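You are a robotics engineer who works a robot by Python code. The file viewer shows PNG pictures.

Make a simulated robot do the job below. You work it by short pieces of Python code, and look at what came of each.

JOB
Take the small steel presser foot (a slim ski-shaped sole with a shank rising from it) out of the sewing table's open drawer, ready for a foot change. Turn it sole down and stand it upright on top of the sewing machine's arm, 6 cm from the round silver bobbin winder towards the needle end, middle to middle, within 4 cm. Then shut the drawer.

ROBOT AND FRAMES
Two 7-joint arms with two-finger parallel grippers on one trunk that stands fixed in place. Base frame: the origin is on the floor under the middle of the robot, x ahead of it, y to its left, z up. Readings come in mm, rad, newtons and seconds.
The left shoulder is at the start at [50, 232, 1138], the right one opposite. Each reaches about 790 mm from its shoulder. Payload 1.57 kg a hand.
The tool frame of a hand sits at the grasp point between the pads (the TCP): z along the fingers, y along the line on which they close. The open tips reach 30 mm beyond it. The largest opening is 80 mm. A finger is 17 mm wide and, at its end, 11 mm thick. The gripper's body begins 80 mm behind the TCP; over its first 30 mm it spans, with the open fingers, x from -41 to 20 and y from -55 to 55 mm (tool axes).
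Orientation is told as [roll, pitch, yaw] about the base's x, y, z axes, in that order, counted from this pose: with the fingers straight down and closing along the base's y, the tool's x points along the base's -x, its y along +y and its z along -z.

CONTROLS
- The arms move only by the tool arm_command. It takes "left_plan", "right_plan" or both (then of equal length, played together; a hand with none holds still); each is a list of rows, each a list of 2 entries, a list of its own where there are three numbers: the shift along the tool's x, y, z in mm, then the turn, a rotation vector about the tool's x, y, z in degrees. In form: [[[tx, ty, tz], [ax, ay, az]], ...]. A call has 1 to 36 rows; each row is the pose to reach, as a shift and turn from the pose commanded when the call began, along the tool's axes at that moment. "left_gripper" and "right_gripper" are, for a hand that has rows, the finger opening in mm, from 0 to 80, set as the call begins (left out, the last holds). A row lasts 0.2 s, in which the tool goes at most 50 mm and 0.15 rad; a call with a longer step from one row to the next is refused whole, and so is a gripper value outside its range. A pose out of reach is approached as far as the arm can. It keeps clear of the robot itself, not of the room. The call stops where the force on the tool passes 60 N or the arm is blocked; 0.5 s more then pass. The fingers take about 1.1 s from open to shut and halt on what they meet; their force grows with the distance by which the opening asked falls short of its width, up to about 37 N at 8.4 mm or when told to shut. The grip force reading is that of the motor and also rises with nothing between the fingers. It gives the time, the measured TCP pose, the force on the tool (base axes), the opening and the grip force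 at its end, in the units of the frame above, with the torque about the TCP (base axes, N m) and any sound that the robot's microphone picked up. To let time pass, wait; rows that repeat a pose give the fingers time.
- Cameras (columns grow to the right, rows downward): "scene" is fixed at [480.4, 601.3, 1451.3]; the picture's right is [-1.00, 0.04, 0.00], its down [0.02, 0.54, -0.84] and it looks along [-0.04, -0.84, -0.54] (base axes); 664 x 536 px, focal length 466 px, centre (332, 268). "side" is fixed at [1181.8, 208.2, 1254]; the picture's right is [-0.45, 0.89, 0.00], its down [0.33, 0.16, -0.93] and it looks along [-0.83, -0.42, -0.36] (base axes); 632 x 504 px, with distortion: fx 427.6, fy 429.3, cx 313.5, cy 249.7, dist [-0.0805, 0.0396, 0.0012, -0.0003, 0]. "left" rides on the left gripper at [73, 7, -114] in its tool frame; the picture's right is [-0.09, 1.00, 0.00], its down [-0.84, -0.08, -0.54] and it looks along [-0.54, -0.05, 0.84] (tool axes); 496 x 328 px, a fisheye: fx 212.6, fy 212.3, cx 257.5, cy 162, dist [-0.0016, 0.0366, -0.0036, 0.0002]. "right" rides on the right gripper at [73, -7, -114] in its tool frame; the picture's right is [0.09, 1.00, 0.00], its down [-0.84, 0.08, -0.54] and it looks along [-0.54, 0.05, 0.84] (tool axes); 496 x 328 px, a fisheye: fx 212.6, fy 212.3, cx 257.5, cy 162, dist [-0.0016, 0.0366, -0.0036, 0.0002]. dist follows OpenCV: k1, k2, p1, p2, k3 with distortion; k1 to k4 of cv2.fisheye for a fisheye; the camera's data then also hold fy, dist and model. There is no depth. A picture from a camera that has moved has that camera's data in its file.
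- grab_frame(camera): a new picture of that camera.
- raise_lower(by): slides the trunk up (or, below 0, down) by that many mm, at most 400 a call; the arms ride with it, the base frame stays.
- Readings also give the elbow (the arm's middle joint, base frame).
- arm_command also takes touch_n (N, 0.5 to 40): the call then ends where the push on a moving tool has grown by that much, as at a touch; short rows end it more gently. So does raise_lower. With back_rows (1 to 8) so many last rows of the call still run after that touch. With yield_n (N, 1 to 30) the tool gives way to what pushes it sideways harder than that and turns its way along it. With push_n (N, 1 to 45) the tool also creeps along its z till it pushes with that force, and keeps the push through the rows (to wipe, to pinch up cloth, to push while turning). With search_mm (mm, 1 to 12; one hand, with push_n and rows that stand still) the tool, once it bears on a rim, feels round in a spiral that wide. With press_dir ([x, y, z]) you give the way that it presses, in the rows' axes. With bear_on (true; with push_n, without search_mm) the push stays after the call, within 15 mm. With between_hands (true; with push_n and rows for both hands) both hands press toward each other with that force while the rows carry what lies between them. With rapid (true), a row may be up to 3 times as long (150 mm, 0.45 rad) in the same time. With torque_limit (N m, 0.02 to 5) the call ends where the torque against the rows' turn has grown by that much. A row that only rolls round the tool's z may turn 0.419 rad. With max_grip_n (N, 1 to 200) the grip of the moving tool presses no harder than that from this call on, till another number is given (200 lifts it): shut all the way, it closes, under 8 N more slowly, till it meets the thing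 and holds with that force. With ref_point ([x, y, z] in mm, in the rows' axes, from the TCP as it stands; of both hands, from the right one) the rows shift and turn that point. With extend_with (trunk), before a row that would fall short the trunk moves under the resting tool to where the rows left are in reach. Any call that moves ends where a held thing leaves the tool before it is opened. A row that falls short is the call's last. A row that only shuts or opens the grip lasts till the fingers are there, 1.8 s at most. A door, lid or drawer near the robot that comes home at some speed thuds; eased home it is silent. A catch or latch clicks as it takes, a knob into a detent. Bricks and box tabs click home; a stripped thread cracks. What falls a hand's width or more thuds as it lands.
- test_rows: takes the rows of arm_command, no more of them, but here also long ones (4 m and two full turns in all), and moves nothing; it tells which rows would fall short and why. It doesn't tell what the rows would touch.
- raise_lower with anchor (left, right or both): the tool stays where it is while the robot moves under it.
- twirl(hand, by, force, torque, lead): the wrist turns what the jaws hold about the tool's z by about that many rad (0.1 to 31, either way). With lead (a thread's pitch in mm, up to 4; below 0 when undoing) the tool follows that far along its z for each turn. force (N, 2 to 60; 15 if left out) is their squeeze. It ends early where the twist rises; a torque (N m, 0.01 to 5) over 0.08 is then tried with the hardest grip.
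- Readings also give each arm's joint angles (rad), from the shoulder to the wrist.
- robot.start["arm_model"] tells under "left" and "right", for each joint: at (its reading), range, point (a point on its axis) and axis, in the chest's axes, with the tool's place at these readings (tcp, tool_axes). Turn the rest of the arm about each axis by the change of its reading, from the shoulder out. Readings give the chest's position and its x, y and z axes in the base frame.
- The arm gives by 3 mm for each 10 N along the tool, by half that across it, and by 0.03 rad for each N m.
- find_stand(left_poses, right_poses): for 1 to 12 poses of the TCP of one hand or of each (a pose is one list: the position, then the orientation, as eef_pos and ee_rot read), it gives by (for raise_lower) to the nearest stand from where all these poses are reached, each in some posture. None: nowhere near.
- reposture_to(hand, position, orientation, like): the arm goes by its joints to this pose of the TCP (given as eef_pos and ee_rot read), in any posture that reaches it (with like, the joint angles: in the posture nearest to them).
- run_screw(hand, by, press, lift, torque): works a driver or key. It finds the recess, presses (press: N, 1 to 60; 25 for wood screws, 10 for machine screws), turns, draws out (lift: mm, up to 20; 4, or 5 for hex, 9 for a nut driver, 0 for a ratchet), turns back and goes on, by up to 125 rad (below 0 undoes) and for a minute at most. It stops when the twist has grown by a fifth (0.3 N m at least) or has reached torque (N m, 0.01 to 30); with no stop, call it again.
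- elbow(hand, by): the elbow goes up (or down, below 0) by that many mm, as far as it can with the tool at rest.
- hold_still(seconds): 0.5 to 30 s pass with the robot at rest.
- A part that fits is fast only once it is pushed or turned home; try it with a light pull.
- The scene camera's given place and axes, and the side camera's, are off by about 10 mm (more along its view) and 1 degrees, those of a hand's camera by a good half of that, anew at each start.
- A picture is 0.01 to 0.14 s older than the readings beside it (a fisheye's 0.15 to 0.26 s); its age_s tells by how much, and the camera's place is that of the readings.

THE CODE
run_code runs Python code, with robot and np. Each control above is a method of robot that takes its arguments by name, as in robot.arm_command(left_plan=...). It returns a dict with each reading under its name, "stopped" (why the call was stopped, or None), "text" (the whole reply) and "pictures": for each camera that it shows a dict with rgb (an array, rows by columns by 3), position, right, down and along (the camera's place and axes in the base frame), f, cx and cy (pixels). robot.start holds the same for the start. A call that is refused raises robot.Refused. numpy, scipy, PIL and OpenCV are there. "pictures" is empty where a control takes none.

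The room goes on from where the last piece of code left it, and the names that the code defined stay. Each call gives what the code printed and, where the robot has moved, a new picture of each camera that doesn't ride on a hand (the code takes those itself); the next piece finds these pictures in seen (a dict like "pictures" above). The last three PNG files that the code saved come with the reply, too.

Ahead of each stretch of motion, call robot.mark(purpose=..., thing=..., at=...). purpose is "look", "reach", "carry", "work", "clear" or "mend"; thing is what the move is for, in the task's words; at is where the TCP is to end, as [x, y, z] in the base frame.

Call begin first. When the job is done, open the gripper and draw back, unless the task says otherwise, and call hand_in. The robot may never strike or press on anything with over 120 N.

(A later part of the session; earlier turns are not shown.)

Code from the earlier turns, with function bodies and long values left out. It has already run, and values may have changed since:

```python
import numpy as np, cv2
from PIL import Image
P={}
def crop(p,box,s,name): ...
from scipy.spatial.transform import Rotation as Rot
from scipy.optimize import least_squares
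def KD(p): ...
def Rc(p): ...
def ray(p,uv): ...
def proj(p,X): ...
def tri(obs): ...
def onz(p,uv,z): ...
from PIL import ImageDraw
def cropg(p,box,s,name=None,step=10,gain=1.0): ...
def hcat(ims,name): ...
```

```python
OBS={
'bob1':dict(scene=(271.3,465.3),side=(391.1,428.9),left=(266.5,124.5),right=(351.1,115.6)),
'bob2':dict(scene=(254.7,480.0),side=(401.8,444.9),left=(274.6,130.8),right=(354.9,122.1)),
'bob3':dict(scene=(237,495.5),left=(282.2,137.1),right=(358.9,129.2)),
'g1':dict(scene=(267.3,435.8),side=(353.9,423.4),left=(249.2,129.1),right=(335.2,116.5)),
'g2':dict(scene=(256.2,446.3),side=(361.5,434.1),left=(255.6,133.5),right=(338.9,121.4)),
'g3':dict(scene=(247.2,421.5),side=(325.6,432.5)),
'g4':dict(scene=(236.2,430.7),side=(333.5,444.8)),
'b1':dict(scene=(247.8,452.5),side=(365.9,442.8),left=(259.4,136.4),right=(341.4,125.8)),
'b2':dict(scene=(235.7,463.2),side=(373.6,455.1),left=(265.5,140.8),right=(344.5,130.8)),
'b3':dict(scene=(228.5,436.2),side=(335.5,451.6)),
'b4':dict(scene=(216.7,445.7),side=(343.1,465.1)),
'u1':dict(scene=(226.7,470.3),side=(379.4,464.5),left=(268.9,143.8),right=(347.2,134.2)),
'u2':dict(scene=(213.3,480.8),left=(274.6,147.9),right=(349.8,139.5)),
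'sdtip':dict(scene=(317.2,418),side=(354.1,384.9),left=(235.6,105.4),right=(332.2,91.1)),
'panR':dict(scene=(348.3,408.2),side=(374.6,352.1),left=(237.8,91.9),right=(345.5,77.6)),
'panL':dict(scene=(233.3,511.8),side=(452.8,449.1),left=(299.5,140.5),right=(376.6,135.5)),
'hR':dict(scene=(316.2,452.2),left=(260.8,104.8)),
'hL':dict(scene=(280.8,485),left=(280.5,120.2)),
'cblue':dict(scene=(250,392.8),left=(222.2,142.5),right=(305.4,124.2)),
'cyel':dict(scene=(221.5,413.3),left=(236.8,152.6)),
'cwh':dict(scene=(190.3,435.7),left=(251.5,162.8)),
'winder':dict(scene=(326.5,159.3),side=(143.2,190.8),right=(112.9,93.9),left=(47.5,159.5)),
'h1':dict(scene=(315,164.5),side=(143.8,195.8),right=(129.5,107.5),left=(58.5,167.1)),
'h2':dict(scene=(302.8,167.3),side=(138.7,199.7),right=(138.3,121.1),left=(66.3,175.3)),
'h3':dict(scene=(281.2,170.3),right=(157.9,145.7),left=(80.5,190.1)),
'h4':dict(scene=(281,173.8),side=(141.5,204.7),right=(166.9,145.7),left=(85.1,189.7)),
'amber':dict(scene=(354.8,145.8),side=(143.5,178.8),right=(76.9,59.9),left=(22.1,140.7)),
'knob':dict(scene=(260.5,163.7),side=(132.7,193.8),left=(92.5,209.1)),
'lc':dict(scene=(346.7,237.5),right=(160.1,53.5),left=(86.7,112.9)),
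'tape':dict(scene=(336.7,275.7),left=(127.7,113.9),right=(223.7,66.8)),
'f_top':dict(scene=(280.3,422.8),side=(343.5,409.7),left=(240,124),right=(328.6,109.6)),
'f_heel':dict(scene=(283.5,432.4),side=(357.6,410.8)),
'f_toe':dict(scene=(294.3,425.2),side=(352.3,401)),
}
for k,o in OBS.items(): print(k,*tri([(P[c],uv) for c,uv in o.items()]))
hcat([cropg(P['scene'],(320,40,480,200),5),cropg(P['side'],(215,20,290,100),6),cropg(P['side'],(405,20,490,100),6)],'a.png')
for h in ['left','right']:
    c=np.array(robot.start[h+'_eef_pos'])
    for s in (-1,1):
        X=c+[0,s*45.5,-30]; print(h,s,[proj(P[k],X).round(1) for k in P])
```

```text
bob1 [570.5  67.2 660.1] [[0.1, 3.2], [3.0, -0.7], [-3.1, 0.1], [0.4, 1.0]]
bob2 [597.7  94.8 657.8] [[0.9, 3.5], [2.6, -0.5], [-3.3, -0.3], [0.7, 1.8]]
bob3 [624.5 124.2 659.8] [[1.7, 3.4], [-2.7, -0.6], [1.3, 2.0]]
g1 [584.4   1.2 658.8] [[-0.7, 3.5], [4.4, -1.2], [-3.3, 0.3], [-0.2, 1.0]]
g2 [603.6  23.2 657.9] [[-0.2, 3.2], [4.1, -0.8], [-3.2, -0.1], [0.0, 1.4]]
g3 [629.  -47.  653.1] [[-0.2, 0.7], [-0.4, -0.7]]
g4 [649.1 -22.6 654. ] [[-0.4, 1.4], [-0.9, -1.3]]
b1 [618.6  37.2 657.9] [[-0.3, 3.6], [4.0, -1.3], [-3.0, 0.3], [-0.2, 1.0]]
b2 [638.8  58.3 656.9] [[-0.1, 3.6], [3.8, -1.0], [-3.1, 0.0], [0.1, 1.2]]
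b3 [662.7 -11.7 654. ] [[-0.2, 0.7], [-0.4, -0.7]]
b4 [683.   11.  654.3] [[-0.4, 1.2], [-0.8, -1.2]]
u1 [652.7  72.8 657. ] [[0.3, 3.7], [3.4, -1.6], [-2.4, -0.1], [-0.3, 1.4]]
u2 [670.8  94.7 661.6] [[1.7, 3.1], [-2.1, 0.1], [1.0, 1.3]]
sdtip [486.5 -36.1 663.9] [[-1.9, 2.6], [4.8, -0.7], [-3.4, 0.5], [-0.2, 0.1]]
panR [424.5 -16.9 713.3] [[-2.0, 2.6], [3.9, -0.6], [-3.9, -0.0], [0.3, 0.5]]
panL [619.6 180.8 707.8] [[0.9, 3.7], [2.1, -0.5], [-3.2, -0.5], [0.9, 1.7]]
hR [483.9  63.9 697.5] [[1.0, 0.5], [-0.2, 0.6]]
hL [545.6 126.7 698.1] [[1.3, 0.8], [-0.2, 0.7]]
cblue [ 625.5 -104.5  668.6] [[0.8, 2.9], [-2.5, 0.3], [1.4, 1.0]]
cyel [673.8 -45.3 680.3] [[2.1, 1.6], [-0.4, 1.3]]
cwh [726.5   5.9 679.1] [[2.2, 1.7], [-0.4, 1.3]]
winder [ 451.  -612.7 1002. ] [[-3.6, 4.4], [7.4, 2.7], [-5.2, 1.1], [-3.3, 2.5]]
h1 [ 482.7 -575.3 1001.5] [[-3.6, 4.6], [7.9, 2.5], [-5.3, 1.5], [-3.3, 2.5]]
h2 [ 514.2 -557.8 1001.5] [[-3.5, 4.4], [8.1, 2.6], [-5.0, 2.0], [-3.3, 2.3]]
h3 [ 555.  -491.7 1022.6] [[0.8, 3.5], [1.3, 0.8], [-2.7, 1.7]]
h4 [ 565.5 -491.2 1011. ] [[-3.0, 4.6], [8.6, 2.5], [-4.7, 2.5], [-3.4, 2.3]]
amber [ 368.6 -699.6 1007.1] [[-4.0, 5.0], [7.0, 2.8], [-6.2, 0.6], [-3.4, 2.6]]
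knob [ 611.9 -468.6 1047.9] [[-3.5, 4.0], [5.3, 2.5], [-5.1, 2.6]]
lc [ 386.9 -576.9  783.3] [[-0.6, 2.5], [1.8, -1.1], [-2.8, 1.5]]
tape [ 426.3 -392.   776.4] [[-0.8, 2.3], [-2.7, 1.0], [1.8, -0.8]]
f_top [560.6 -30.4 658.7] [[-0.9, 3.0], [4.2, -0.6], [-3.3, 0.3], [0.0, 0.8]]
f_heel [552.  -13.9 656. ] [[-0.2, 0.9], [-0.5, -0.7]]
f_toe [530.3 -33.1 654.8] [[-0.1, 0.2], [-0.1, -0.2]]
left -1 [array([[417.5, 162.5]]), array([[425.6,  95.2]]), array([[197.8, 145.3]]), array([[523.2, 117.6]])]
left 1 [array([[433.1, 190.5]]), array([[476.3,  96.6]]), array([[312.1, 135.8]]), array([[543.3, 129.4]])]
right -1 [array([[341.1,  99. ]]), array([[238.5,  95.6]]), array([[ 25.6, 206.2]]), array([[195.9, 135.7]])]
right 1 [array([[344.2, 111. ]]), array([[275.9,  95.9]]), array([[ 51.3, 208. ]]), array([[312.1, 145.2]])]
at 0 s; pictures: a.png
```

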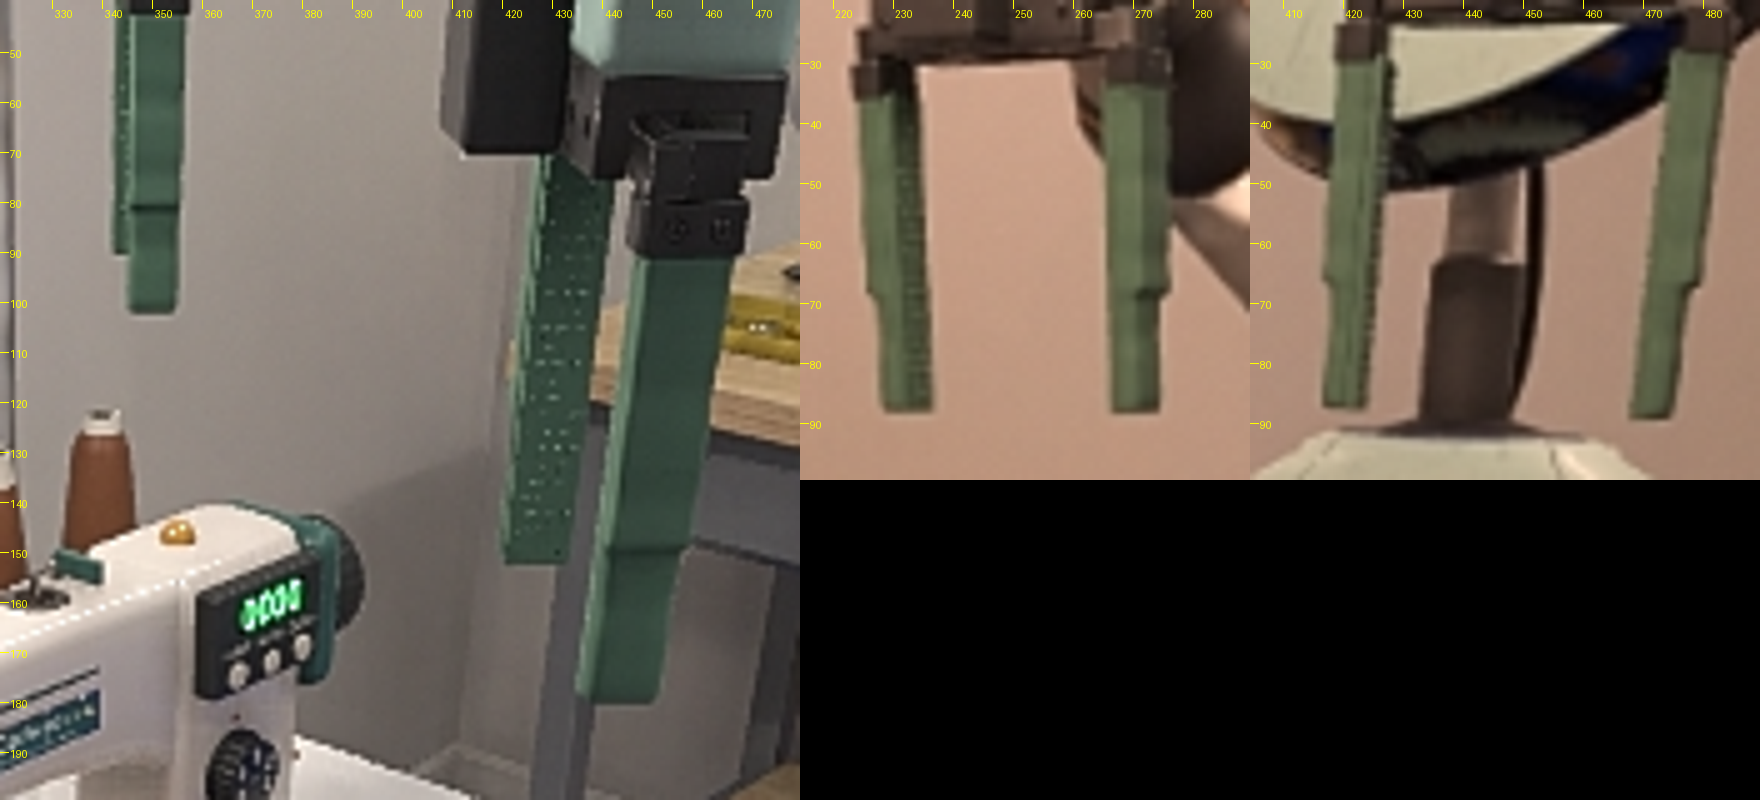

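```python
def Rtool(rpy): return Rot.from_euler('xyz',rpy).as_matrix()@np.diag([-1.,1,-1])
def rpy_of(R): return Rot.from_matrix(R@np.diag([-1.,1,-1])).as_euler('xyz')
L0=np.array(robot.start['left_eef_pos']);R0=np.array(robot.start['right_eef_pos'])
KN=[('scene',L0+[0,-40,-30],(426.3,152.3)),('scene',L0+[0,51,-30],(443,180)),('scene',R0+[0,-40,-30],(346.7,90.3)),('scene',R0+[0,51,-30],(350,102.3)),
('side',R0+[0,-45.5,-30],(232.5,88)),('side',R0+[0,45.5,-30],(270.3,88)),('side',L0+[0,-45.5,-30],(420.2,87.4)),('side',L0+[0,45.5,-30],(471.2,89))]
def adj(p,d):
    # d: shift (cam axes) and rotvec (cam axes)
    q=dict(p); R=Rc(p); q['position']=np.array(p['position'])+R@d[:3]; R2=R@Rot.from_rotvec(d[3:]).as_matrix()
    q['right'],q['down'],q['along']=R2.T; return q
CAMS=['scene','side','left','right']
VIEW={c:(c,P[c]) for c in CAMS}
def bundle(extra=None):
    names=list(OBS); X0=np.array([tri([(VIEW[c][1],uv) for c,uv in OBS[k].items()])[0] for k in names])
    def res(v):
        D={c:v[6*i:6*i+6]*[1,1,1,.001,.001,.001] for i,c in enumerate(CAMS)}; X=v[24:].reshape(-1,3)
        Q={n:adj(p,D[c]) for n,(c,p) in VIEW.items()}; r=[]
        for n in Q:
            idx=[i for i,k in enumerate(names) if n in OBS[k]]
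            if idx: r.append(((proj(Q[n],X[idx])-[OBS[names[i]][n] for i in idx])/0.4).ravel())
        for c,Xk,uv in KN: r.append((proj(Q[c],Xk)[0]-uv)/0.8)
        for c in CAMS:
            k=1 if c in('scene','side') else .55
            r.append(D[c]/(k*np.array([7,7,12,.012,.012,.012])))
        XX=dict(zip(names,X))
        for grp in (['g1','g2','g3','g4','b1','b2','b3','b4','u1','u2'],['bob1','bob2','bob3'],['panR','panL'],['hR','hL'],['h1','h2'],['h3','h4']):
            z=np.array([XX[g][2] for g in grp]); r.append((z-z.mean())/0.3)
        if extra: r.append(extra(XX))
        return np.concatenate(r)
    s=least_squares(res,np.r_[np.zeros(24),X0.ravel()],loss='soft_l1',f_scale=2)
    D={c:s.x[6*i:6*i+6]*[1,1,1,.001,.001,.001] for i,c in enumerate(CAMS)}
    return D,dict(zip(names,s.x[24:].reshape(-1,3))),s
D,X,s=bundle()
for c in CAMS: print(c,D[c][:3].round(1),np.degrees(D[c][3:]).round(2))
Q={c:adj(P[c],D[c]) for c in CAMS}
for k in X: print(k,X[k].round(1),[(proj(Q[c],X[k])[0]-uv).round(1).tolist() for c,uv in OBS[k].items()])
for c,Xk,uv in KN: print(c,(proj(Q[c],Xk)[0]-uv).round(1))
hcat([cropg(P['left'],(170,115,350,200),8)],'a.png');hcat([cropg(P['right'],(170,115,350,200),8)],'b.png')
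for h,c in (('left',L0),('right',R0)):
    for sy in(-1,1): print(h,sy,proj(Q[h],[c+[sx*8.5,sy*yy,-30] for sx in(-1,1) for yy in (40,51)]).round(1).tolist())
```

```text
scene [-5.6  9.6  4.1] [-0.41 -0.31 -0.09]
side [0.7 9.4 5.7] [-0.22  0.72  0.01]
left [-2.1  0.4 -1.3] [-0.4  -0.15 -0.18]
right [-4.6  3.  -9.3] [-0.58  0.1   0.42]
bob1 [579.6  74.  654.3] [[0.3, 0.2], [-0.4, 0.2], [0.1, 0.1], [0.1, -0.0]]
bob2 [607.5 102.2 654.3] [[0.4, 0.0], [-0.3, 0.1], [-0.0, 0.0], [0.6, 0.9]]
bob3 [636.3 130.  654.2] [[0.2, -0.2], [-0.0, -0.0], [0.5, 1.0]]
g1 [593.2   7.1 652.2] [[-0.2, 0.2], [0.1, -0.1], [-0.1, 0.0], [-0.3, -0.2]]
g2 [612.6  29.5 652.2] [[0.1, -0.2], [0.1, 0.2], [-0.1, -0.2], [0.0, 0.2]]
g3 [637.1 -30.6 652.1] [[-0.1, -0.3], [0.2, 0.0]]
g4 [656.6  -7.1 652.1] [[-0.2, 0.4], [-0.2, -0.4]]
b1 [627.7  43.3 652.2] [[-0.1, 0.1], [0.0, -0.1], [0.1, 0.1], [-0.3, -0.3]]
b2 [647.9  64.7 652.1] [[-0.1, -0.1], [0.1, 0.1], [-0.1, -0.1], [0.1, -0.1]]
b3 [670.    3.3 652.1] [[0.1, -0.4], [0.2, 0.3]]
b4 [689.9  25.4 652.1] [[-0.0, 0.0], [-0.0, -0.1]]
u1 [662.3  79.4 652.2] [[0.0, 0.1], [-0.2, -0.1], [0.5, -0.1], [-0.4, 0.1]]
u2 [683.6  99.3 652.1] [[0.0, 0.0], [0.2, 0.2], [-0.2, -0.1]]
sdtip [494.  -30.4 655.4] [[-0.5, -0.1], [0.4, -0.1], [0.1, 0.1], [-0.5, -0.8]]
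panR [431.7 -10.8 704.5] [[-0.3, 0.4], [-0.1, -0.3], [-0.1, -0.3], [-0.2, -0.0]]
panL [629.2 187.7 704.5] [[0.0, -0.0], [0.0, -0.0], [-0.3, -0.1], [0.3, 0.4]]
hR [495.7  60.2 670.5] [[0.0, -0.2], [0.3, 0.1]]
hL [558.9 124.1 670.6] [[-0.0, 0.1], [-0.3, -0.1]]
cblue [ 638.9 -104.   654.5] [[-0.0, 0.0], [-0.0, 0.0], [0.0, -0.1]]
cyel [693.1 -54.  650.5] [[0.1, 0.1], [-0.1, 0.2]]
cwh [746.2   0.  651.8] [[0.1, 0.1], [-0.1, 0.2]]
winder [ 453.5 -613.   994.1] [[0.2, -0.2], [-0.3, 0.1], [0.3, -0.1], [-0.0, 0.0]]
h1 [ 485.8 -575.8  993.4] [[-0.1, -0.0], [0.1, -0.0], [-0.0, -0.0], [-0.0, 0.0]]
h2 [ 517.6 -558.3  993.4] [[-0.1, -0.2], [-0.0, 0.1], [0.1, 0.0], [-0.0, -0.2]]
h3 [ 570.9 -513.6 1003.4] [[-0.1, -0.1], [-0.1, -0.1], [0.3, -0.1]]
h4 [ 570.  -491.2 1003.3] [[0.0, -0.2], [0.1, 0.1], [0.0, 0.0], [-0.0, 0.0]]
amber [ 370.2 -698.2  999.7] [[0.1, 0.4], [0.1, -0.0], [-0.2, 0.1], [-0.1, 0.2]]
knob [ 615.  -459.9 1040.9] [[-0.2, 0.3], [0.0, -0.2], [-0.2, -0.1]]
lc [ 395.5 -600.1  755.8] [[0.3, 0.2], [0.0, 0.2], [-0.2, 0.2]]
tape [ 435.8 -402.9  754.9] [[-0.1, -0.1], [0.2, 0.0], [-0.0, -0.2]]
f_top [568.9 -24.2 652.1] [[-0.1, -0.1], [-0.0, 0.1], [0.0, -0.0], [0.2, -0.3]]
f_heel [561.    1.7 654. ] [[-0.1, 0.2], [-0.1, -0.2]]
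f_toe [539.7 -16.9 653. ] [[0.1, -0.3], [0.2, 0.3]]
scene [-0.2  0.1]
scene [-0.1 -0. ]
scene [ 0.3 -0.1]
scene [ 0.3 -0.4]
side [-0.4 -0. ]
side [-0.4  0.2]
side [0.3 0.3]
side [ 0.1 -0. ]
left -1 [[205.7, 133.2], [192.7, 134.6], [209.9, 151.7], [197.4, 152.8]]
left 1 [[308.4, 124.9], [322.1, 124.2], [307.8, 144.2], [320.9, 143.4]]
right -1 [[210.4, 122.3], [197.0, 121.7], [210.8, 141.1], [198.0, 140.4]]
right 1 [[309.8, 130.1], [322.4, 131.5], [305.8, 148.2], [317.9, 149.2]]
at 0 s; pictures: a.png, b.png
```

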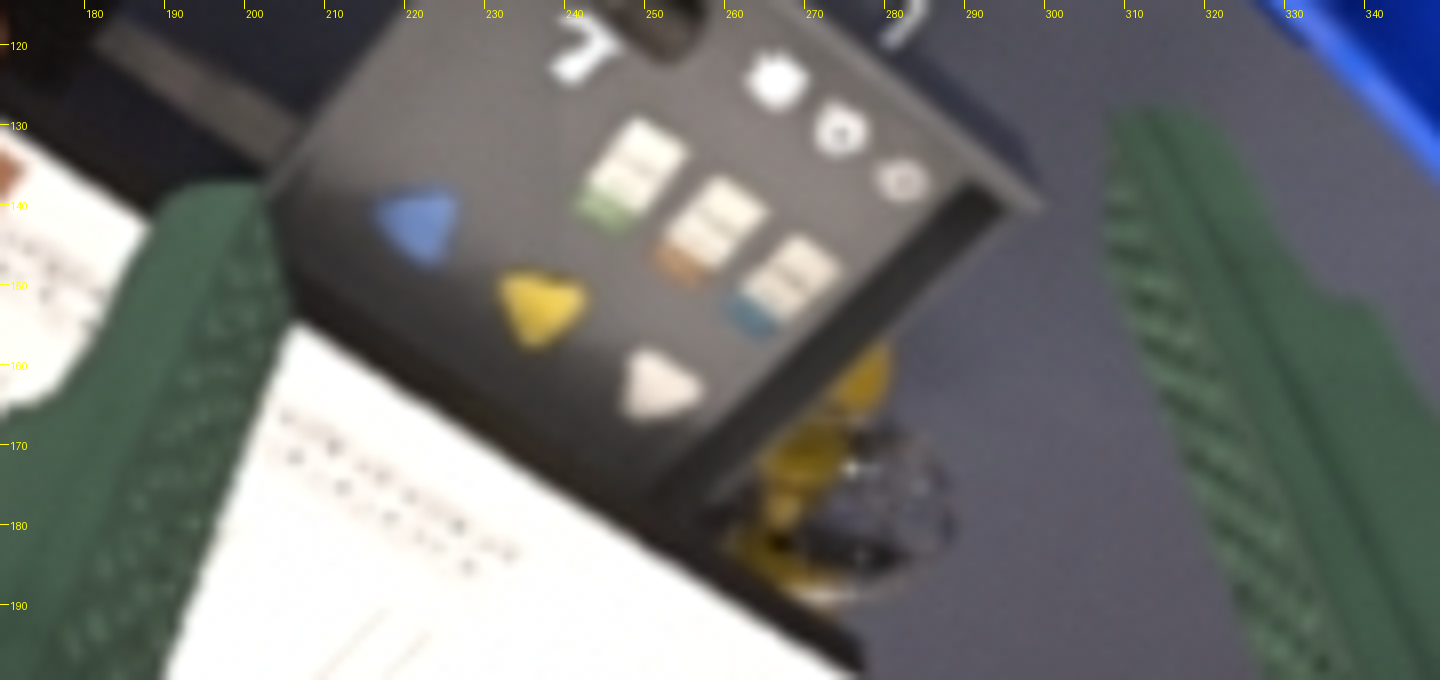

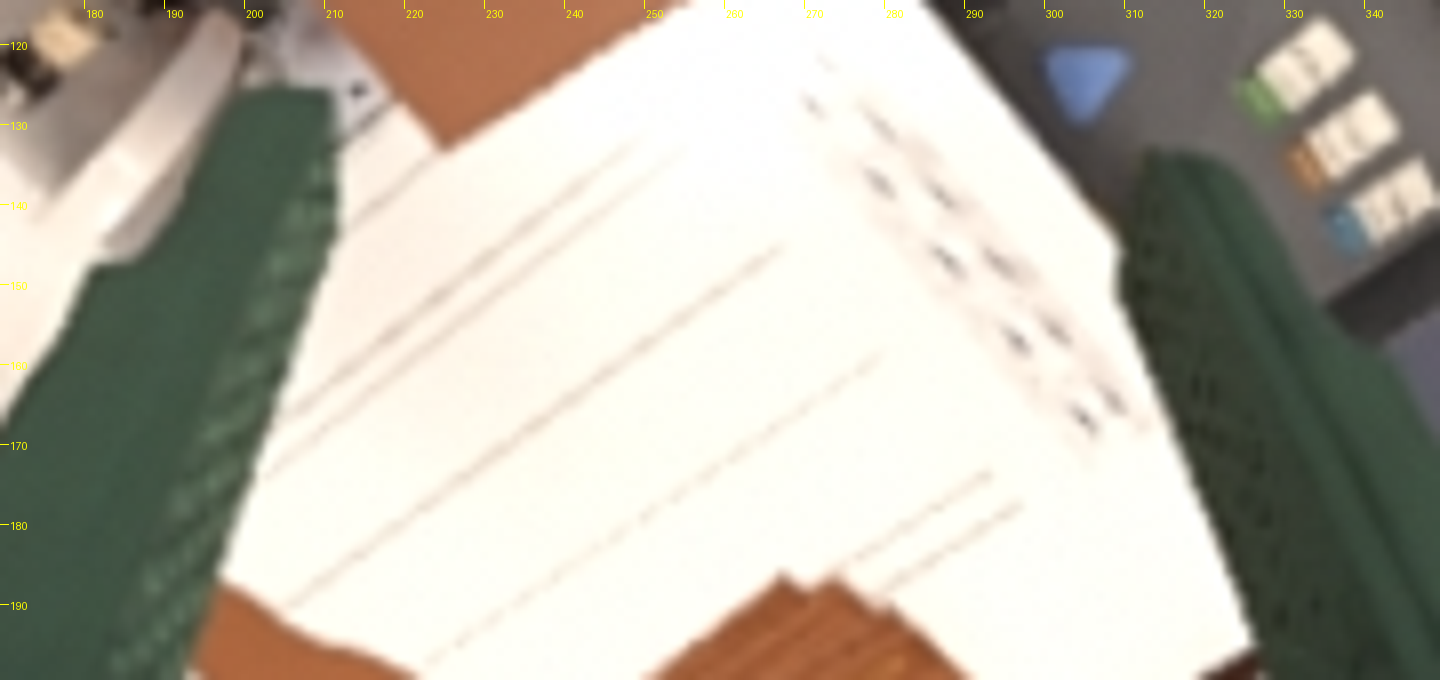

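```python
KN+= [('left',L0+[-8.5,-40,-30],(202.3,137)),('left',L0+[8.5,-40,-30],(206.3,155)),('left',L0+[-8.5,40,-30],(307.7,128)),('left',L0+[8.5,40,-30],(307,146)),
('right',R0+[-8.5,-40,-30],(211,125.7)),('right',R0+[8.5,-40,-30],(211.7,143.5)),('right',R0+[-8.5,40,-30],(312.7,132.7)),('right',R0+[8.5,40,-30],(308.7,150))]
D,X,s=bundle()
for c in CAMS: print(c,D[c][:3].round(1),np.degrees(D[c][3:]).round(2))
Q={c:adj(P[c],D[c]) for c in CAMS}
for c,Xk,uv in KN: print(c,(proj(Q[c],Xk)[0]-uv).round(1))
U=X['panL']-X['panR'];U[2]=0;U/=np.linalg.norm(U);Z=np.array([0,0,1.]);V=np.cross(U,Z);print(U,V)
def uvz(p): p=np.array(p); return np.array([p@U,p@V,p[2]]).round(1)
def W(u,v,z): return u*U+v*V+z*Z
for k in X: print(k,X[k].round(1),uvz(X[k]))
def ortho(q,u0,u1,v0,v1,z,s=3,step=20,gain=1.0):
    us=np.arange(u1,u0,-1/s);vs=np.arange(v1,v0,-1/s);uu,vv=np.meshgrid(us,vs)
    pts=uu.ravel()[:,None]*U+vv.ravel()[:,None]*V+z*Z
    m=proj(q,pts).reshape(*uu.shape,2).astype(np.float32)
    a=cv2.remap(q['rgb'],m[...,0],m[...,1],cv2.INTER_CUBIC)
    a=np.clip(255*(a/255)**(1/gain),0,255).astype(np.uint8)
    im=Image.fromarray(a);d=ImageDraw.Draw(im)
    for u in range(int(u0//step+1)*step,int(u1),step): x=(u1-u)*s;d.line([x,0,x,8],fill=(255,0,0));d.text((x+2,8),str(u),fill=(255,0,0))
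    for v in range(int(v0//step+1)*step,int(v1),step): y=(v1-v)*s;d.line([0,y,8,y],fill=(255,0,0));d.text((10,y-4),str(v),fill=(255,0,0))
    return im
hcat([ortho(Q[c],-160,60,700,810,X['h1'][2],s=4) for c in('right','scene')],'a.png')
hcat([cropg(P['left'],(260,0,460,160),4,step=20),cropg(P['right'],(320,0,496,160),4,step=20)],'b.png')
hcat([cropg(P['side'],(220,190,632,504),2,step=20),cropg(P['scene'],(280,170,580,450),2,step=20)],'c.png')
```

```text
scene [-6.2  8.2  5.1] [-0.52 -0.25 -0.01]
side [-3.4 10.   6.3] [-0.21  0.98  0.03]
left [ 0.2 -2.9  1.6] [-0.6  -0.37 -0.19]
right [-6.4  0.5 -7.2] [-0.7   0.2   0.52]
scene [-0.2  0. ]
scene [0.  0.1]
scene [-0.1 -0.5]
scene [ 0.  -0.7]
side [-0.5 -0.4]
side [-0.4 -0.2]
side [0.4 0.1]
side [ 0.2 -0.1]
left [ 0.3 -0.8]
left [ 0.8 -0.1]
left [-0.6 -0.3]
left [-0.3  1.3]
right [ 0.6 -1.1]
right [0.2 0.1]
right [-0.4 -0.2]
right [-0.7  0.6]
[0.70736477 0.7068487  0.        ] [ 0.7068487  -0.70736477  0.        ]
bob1 [579.9  73.4 653.7] [462.1 358.  653.7]
bob2 [607.9 101.4 653.6] [501.7 357.9 653.6]
bob3 [636.7 129.2 653.5] [541.7 358.7 653.5]
g1 [593.4   6.5 651.6] [424.4 414.8 651.6]
g2 [612.8  28.8 651.6] [453.9 412.8 651.6]
g3 [637.2 -31.3 651.5] [428.7 472.6 651.5]
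g4 [656.8  -7.9 651.5] [459.  469.9 651.5]
b1 [628.   42.6 651.5] [474.3 413.8 651.5]
b2 [648.2  63.9 651.5] [503.7 413.  651.5]
b3 [670.2   2.5 651.5] [475.8 471.9 651.5]
b4 [690.2  24.5 651.5] [505.6 470.5 651.5]
u1 [662.7  78.6 651.5] [524.3 412.8 651.5]
u2 [684.   98.4 651.5] [553.4 413.9 651.5]
sdtip [494.2 -30.6 654.9] [327.9 371.  654.9]
panR [431.8 -11.  703.8] [297.7 313.  703.8]
panL [629.7 186.8 703.7] [577.5 313.  703.7]
hR [496.   59.7 669.8] [393.  308.4 669.8]
hL [559.2 123.3 669.9] [482.8 308.1 669.9]
cblue [ 638.9 -104.5  654. ] [378.1 525.5 654. ]
cyel [693.2 -54.7 650. ] [451.7 528.7 650. ]
cwh [746.5  -1.  651. ] [527.4 528.4 651. ]
winder [ 452.5 -611.8  993.3] [-112.4  752.6  993.3]
h1 [ 484.7 -575.   992.5] [-63.6 749.3 992.5]
h2 [ 516.5 -557.7  992.6] [-28.9 759.6 992.6]
h3 [ 569.7 -513.5 1002.3] [  40.   765.9 1002.3]
h4 [ 568.9 -491.2 1002.3] [  55.2  749.6 1002.3]
amber [ 369.4 -695.9  999.1] [-230.6  753.4  999.1]
knob [ 614.2 -459.9 1040. ] [ 109.3  759.5 1040. ]
lc [ 395.1 -598.9  755.2] [-143.8  702.9  755.2]
tape [ 435.6 -402.7  754.1] [ 23.5 592.7 754.1]
f_top [569.1 -24.6 651.6] [385.1 419.7 651.6]
f_heel [561.2   1.3 653.5] [397.9 395.7 653.5]
f_toe [539.8 -17.2 652.5] [369.7 393.7 652.5]
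at 0 s; pictures: a.png, b.png, c.png
```

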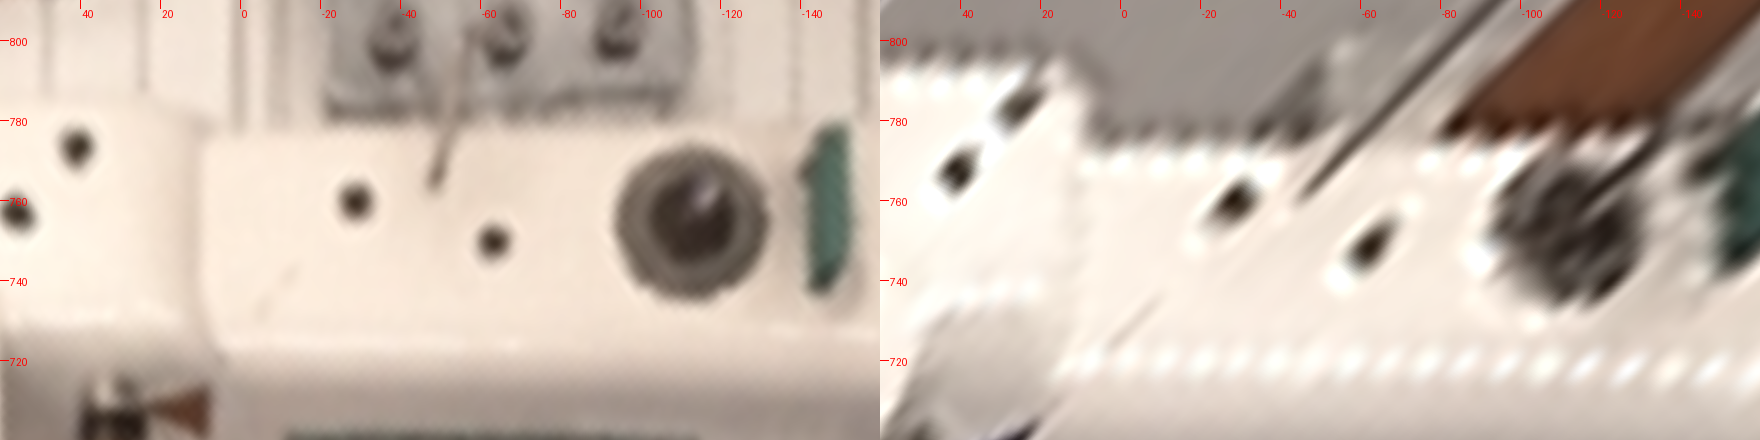

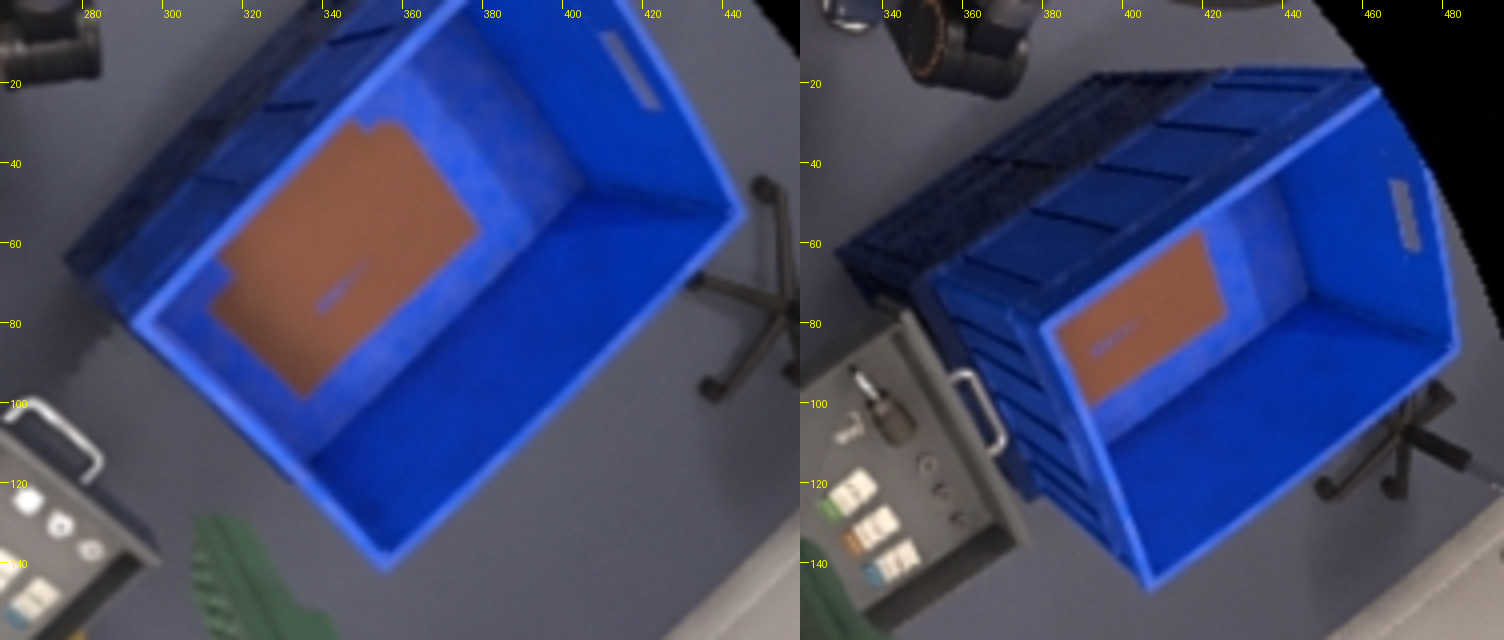

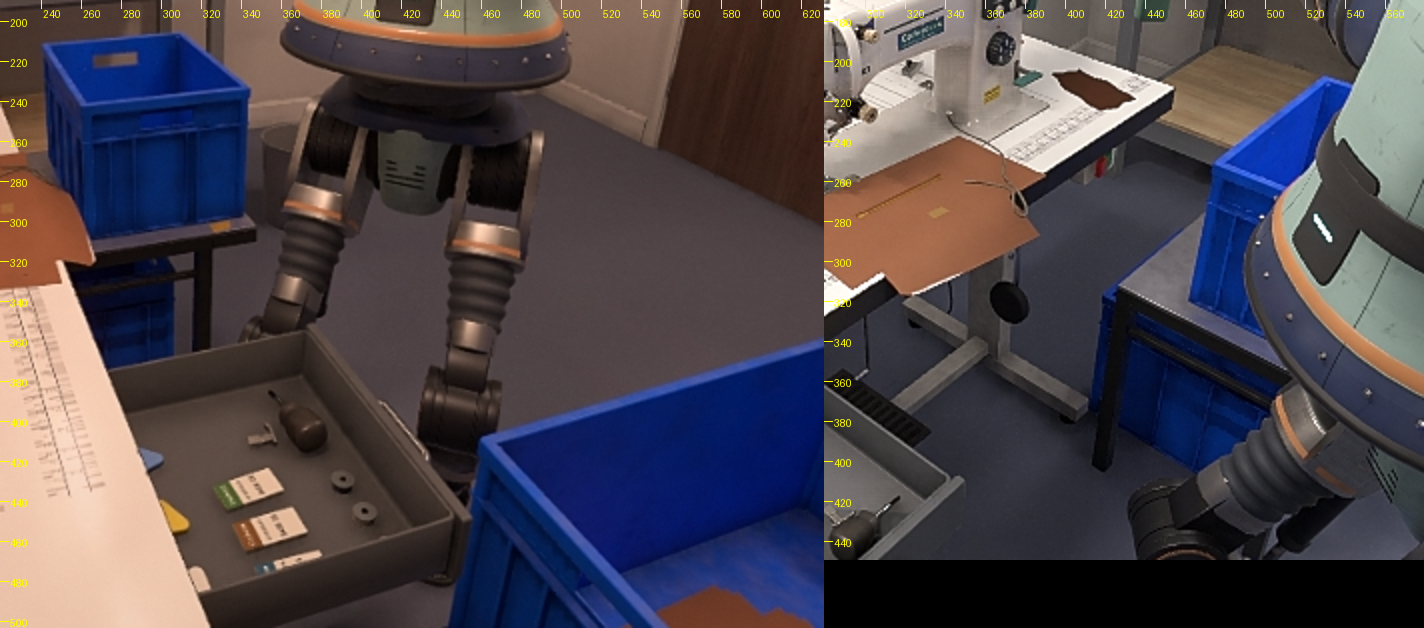

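```python
def T(**o):
    x,e=tri([(Q[c],uv) for c,uv in o.items()]); return x,uvz(x),e
print('crateL near',T(left=(292.5,80),right=(379.5,80.5),side=(460,408.5)))
print('crateL far',T(left=(356,142),right=(407,147)))
print('crateR c1',T(side=(256,245),scene=(474,252)))
print('crateR c2',T(side=(240.5,211),scene=(530,208)))
zt=752
for c,uv in [('scene',(140,418.5)),('scene',(276,330)),('side',(260,344)),('side',(325,503)),('scene',(454,213)),('scene',(92,451))]:
    print(c,uvz(onz(Q[c],uv,zt)))
print('floor corner', [uvz(onz(Q['side'],(370.3,377.3),z)) for z in (640,645,650)])
print('floor edge scene', [uvz(onz(Q['scene'],(329,418),z)) for z in (640,645,650)])
def Rpitch(a):
    # a: degrees from straight down toward +V
    a=np.radians(a); z=-Z*np.cos(a)+V*np.sin(a); y=U; return np.array([np.cross(y,z),y,z]).T
print(Rpitch(0),rpy_of(Rpitch(0)))
def pose(p,R): return [*map(float,p),*map(float,rpy_of(R))]
for th in (0,10,20):
    Rg=Rpitch(-th);Rp=Rpitch(90-th)
    pg=W(387,413,647)-30*Rg[:,2]; pp=W(-50,742,1010)-30*Rp[:,2]
    try:
        print(th,robot.find_stand(right_poses=[pose(pg,Rg)])['text'],'|',robot.find_stand(right_poses=[pose(pp,Rp)])['text'],'|',robot.find_stand(right_poses=[pose(pg,Rg),pose(pp,Rp)])['text'])
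    except Exception as e: print(e)
hcat([ortho(Q[c],310,470,330,480,652,s=4,gain=1.4,step=10) for c in('scene','side','left')],'a.png')
```

```text
crateL near (array([425.3, 179.5, 616.9]), array([427.7, 173.7, 616.9]), [[0.0, -0.2], [0.0, 0.2], [-0.1, 0.0]])
crateL far (array([699.3, 455.4, 619.2]), array([816.6, 172.2, 619.2]), [[0.0, 0.1], [-0.0, -0.1]])
crateR c1 (array([   9.4, -585.5,  703.8]), array([-407.2,  420.8,  703.8]), [[0.1, 0.2], [0.0, -0.2]])
crateR c2 (array([-259.6, -837.9,  722.3]), array([-775.9,  409.2,  722.3]), [[0.1, 0.3], [0.0, -0.4]])
scene [599.2 549.2 752. ]
scene [272.1 549.7 752. ]
side [261.  552.5 752. ]
side [632.8 552.1 752. ]
scene [-506.2  555.2  752. ]
scene [687.6 546.6 752. ]
floor corner [array([299.7, 319.6, 640. ]), array([305.4, 322.6, 645. ]), array([311. , 325.7, 650. ])]
floor edge scene [array([302.2, 360.4, 640. ]), array([305.2, 357.6, 645. ]), array([308.1, 354.9, 650. ])]
[[-0.7068487   0.70736477  0.        ]
 [ 0.70736477  0.7068487  -0.        ]
 [-0.          0.         -1.        ]] [ 0.          0.         -0.78576308]
code7:22: UserWarning: Gimbal lock detected. Setting third angle to zero since it is not possible to uniquely determine all angles.
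  print(th,robot.find_stand(right_poses=[pose(pg,Rg)])['text'],'|',robot.find_stand(right_poses=[pose(pp,Rp)])['text'],'|',robot.find_stand(right_poses=[pose(pg,Rg),pose(pp,Rp)])['text'])
0 by: None | by: 0.0 | by: None
10 by: None | by: 0.0 | by: None
20 by: None | by: 0.0 | by: None
at 0 s; pictures: scene, side, a.png
```

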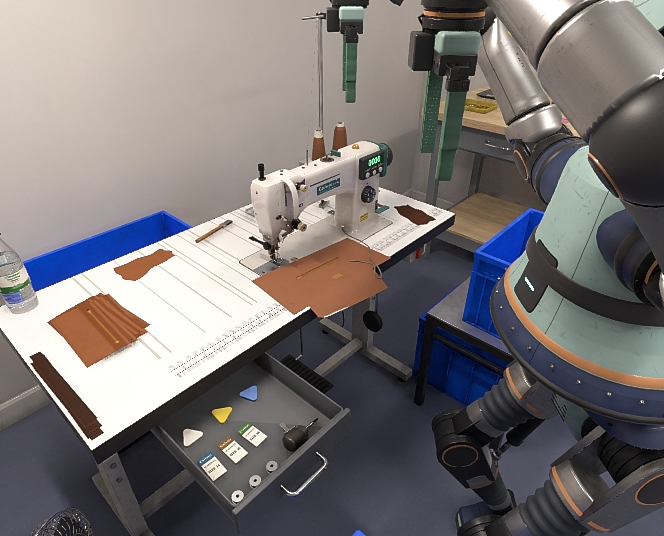

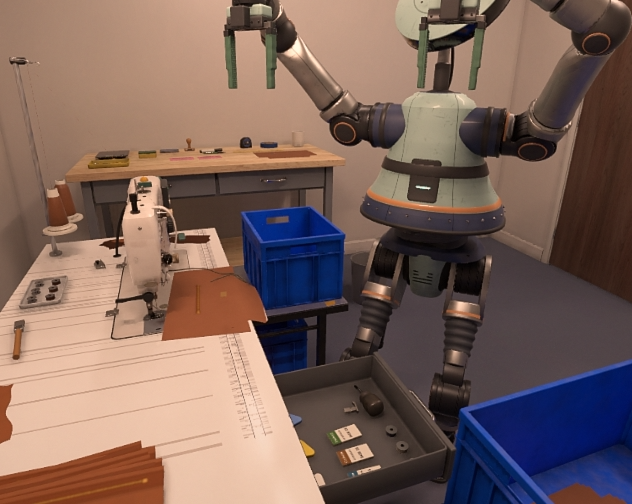

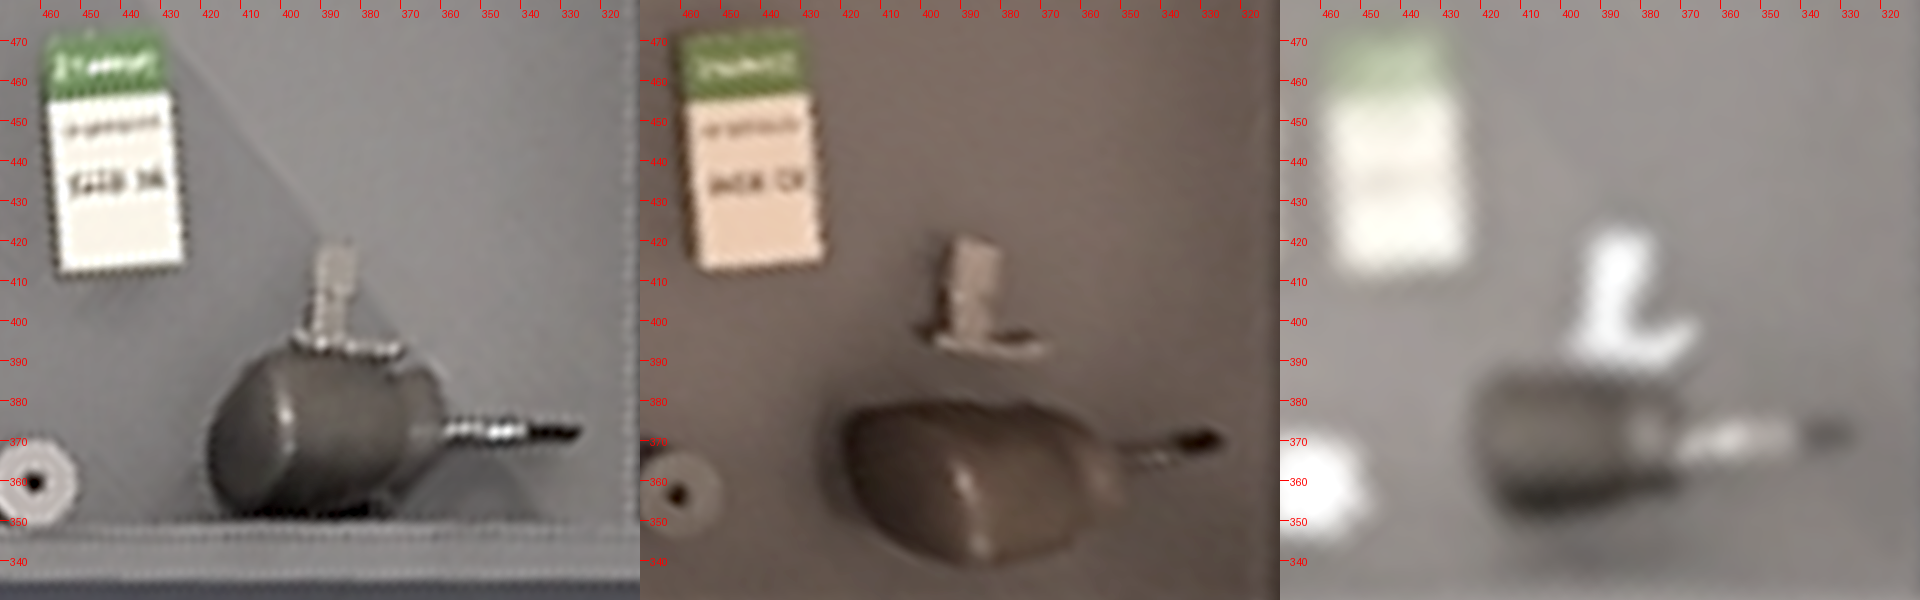

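```python
import warnings; warnings.filterwarnings('ignore')
AM=robot.start['arm_model']
def fk(h,q,chest=np.array([0.6,0.2,1138.5])):
    m=AM[h]; R=np.eye(3); t=np.zeros(3); pts=[]
    for i in range(7):
        p=np.array(m['point'][i]);a=np.array(m['axis'][i]);a=a/np.linalg.norm(a)
        pts.append(R@p+t+chest)
        Ri=Rot.from_rotvec(a*(q[i]-m['at'][i])).as_matrix()
        t=t+R@(p-Ri@p); R=R@Ri
    return R@np.array(m['tcp'])+t+chest, R@np.array(m['tool_axes']).T, np.array(pts)
q=np.array(AM['right']['at'])
for e in (0.035,0.1,0.2,0.3,0.4,0.5,0.6,0.8):
    q[3]=e; p,R,pts=fk('right',q); print(e,np.linalg.norm(pts[5]-pts[1]).round(1))
def Rg(a,lean,yaw=0):
    return Rot.from_rotvec(Z*np.radians(yaw)).as_matrix()@Rot.from_rotvec(V*np.radians(lean)).as_matrix()@Rpitch(a)
print(Rg(0,10)[:,2])
for a in (-20,-10,0,5,10):
    out=[]
    for lean in (0,2,4,6,8,10,15,20):
        R=Rg(a,lean,-5); pg=W(387,411,646)-30*R[:,2]
        wr=pg-210*R[:,2]
        out.append((lean,robot.find_stand(right_poses=[pose(pg,R)])['by'],int(np.hypot(*(wr[:2]-[50.6,-232])))))
    print(a,out)
```

```text
0.035 580.1
0.1 580.8
0.2 580.6
0.3 579.0
0.4 575.9
0.5 571.4
0.6 565.5
0.8 549.4
[ 0.1228326   0.12274299 -0.98480775]
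-20 [(0, None, 586), (2, None, 579), (4, None, 572), (6, None, 565), (8, None, 558), (10, None, 551), (15, -200.0, 534), (20, -300.0, 517)]
-10 [(0, None, 570), (2, None, 562), (4, None, 555), (6, -200.0, 547), (8, -200.0, 540), (10, -200.0, 532), (15, -200.0, 514), (20, -200.0, 496)]
0 [(0, None, 556), (2, -200.0, 548), (4, -200.0, 540), (6, -200.0, 532), (8, -200.0, 524), (10, -200.0, 517), (15, -200.0, 497), (20, -200.0, 479)]
5 [(0, None, 550), (2, -200.0, 542), (4, -200.0, 534), (6, -200.0, 526), (8, -200.0, 518), (10, -200.0, 510), (15, -200.0, 491), (20, -200.0, 472)]
10 [(0, -200.0, 545), (2, -200.0, 537), (4, -200.0, 529), (6, -200.0, 521), (8, -200.0, 513), (10, -200.0, 505), (15, -200.0, 486), (20, -200.0, 467)]
at 0 s; pictures: scene, side
```

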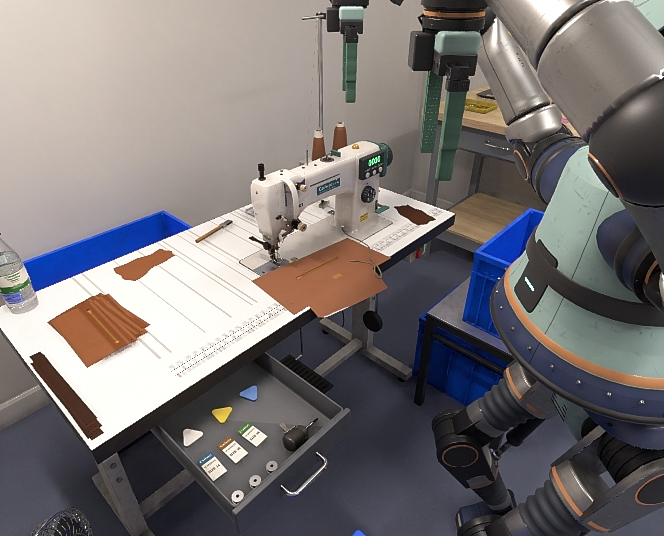

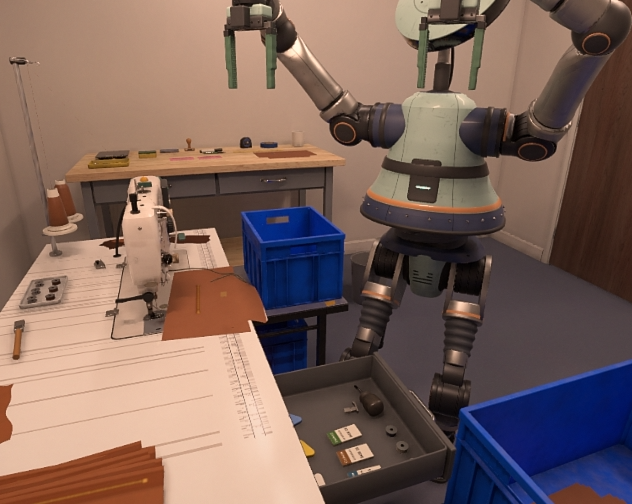

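```python
ST=robot.start
def cur(h='right',r=None):
    r=r or ST; return np.array(r[h+'_eef_pos'],float),Rtool(r[h+'_ee_rot'])
def rows_from(p0,R0_,poses):
    return [[(R0_.T@(p-p0)).round(3).tolist(),np.degrees(Rot.from_matrix(R0_.T@R).as_rotvec()).round(3).tolist()] for p,R in poses]
p0,Ra=cur()
for dz in (200,230):
  off=Z*dz
  for a,lean in ((0,0),(-5,0),(-10,0)):
    R=Rg(a,lean,-5); pg=W(387,411,646)-30*R[:,2]
    Rp=Rpitch(90+a); pp=W(-50,742,1010)-30*Rp[:,2]
    poses=[(pg+Z*130-U*20+off,R),(pg+Z*60+off,R),(pg+off,R),(pg+Z*110-U*10+off,R),(W(200,520,930)+off,Rpitch(45)),(pp+Z*40-V*60+off,Rp),(pp+off,Rp)]
    print(dz,a,lean,robot.test_rows(right_plan=rows_from(p0,Ra,poses))['text'])
```

```text
200 0 0 right hand would fall short: row 1, 2, 3, 4, 5 (row 1: joint 2 at its end (1 is at the shoulder); short by 243.0 mm and 0.524 rad; another posture of the arm reaches the last pose; with extend_with the robot looks for a place from which the rows are in reach)
200 -5 0 right hand would fall short: row 1, 2, 3, 4, 5 (row 1: joint 2, 6 at its end (1 is at the shoulder); short by 246.0 mm and 0.524 rad; another posture of the arm reaches the last pose; with extend_with the robot looks for a place from which the rows are in reach)
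200 -10 0 right hand would fall short: row 1, 2, 3, 4, 5 (row 1: joint 1, 2, 6 at its end (1 is at the shoulder); short by 248.0 mm and 0.541 rad; another posture of the arm reaches the last pose; with extend_with the robot looks for a place from which the rows are in reach)
230 0 0 right hand would fall short: row 1, 2, 3, 4, 5 (row 1: joint 2, 6 at its end (1 is at the shoulder); short by 239.0 mm and 0.541 rad; another posture of the arm reaches the last pose; with extend_with the robot looks for a place from which the rows are in reach)
230 -5 0 right hand would fall short: row 1, 2, 3, 4, 5 (row 1: joint 2, 6 at its end (1 is at the shoulder); short by 242.0 mm and 0.559 rad; another posture of the arm reaches the last pose; with extend_with the robot looks for a place from which the rows are in reach)
230 -10 0 right hand would fall short: row 1, 2, 3, 4, 5 (row 1: joint 2, 6 at its end (1 is at the shoulder); short by 245.0 mm and 0.576 rad; another posture of the arm reaches the last pose; with extend_with the robot looks for a place from which the rows are in reach)
at 0 s; pictures: scene, side
```

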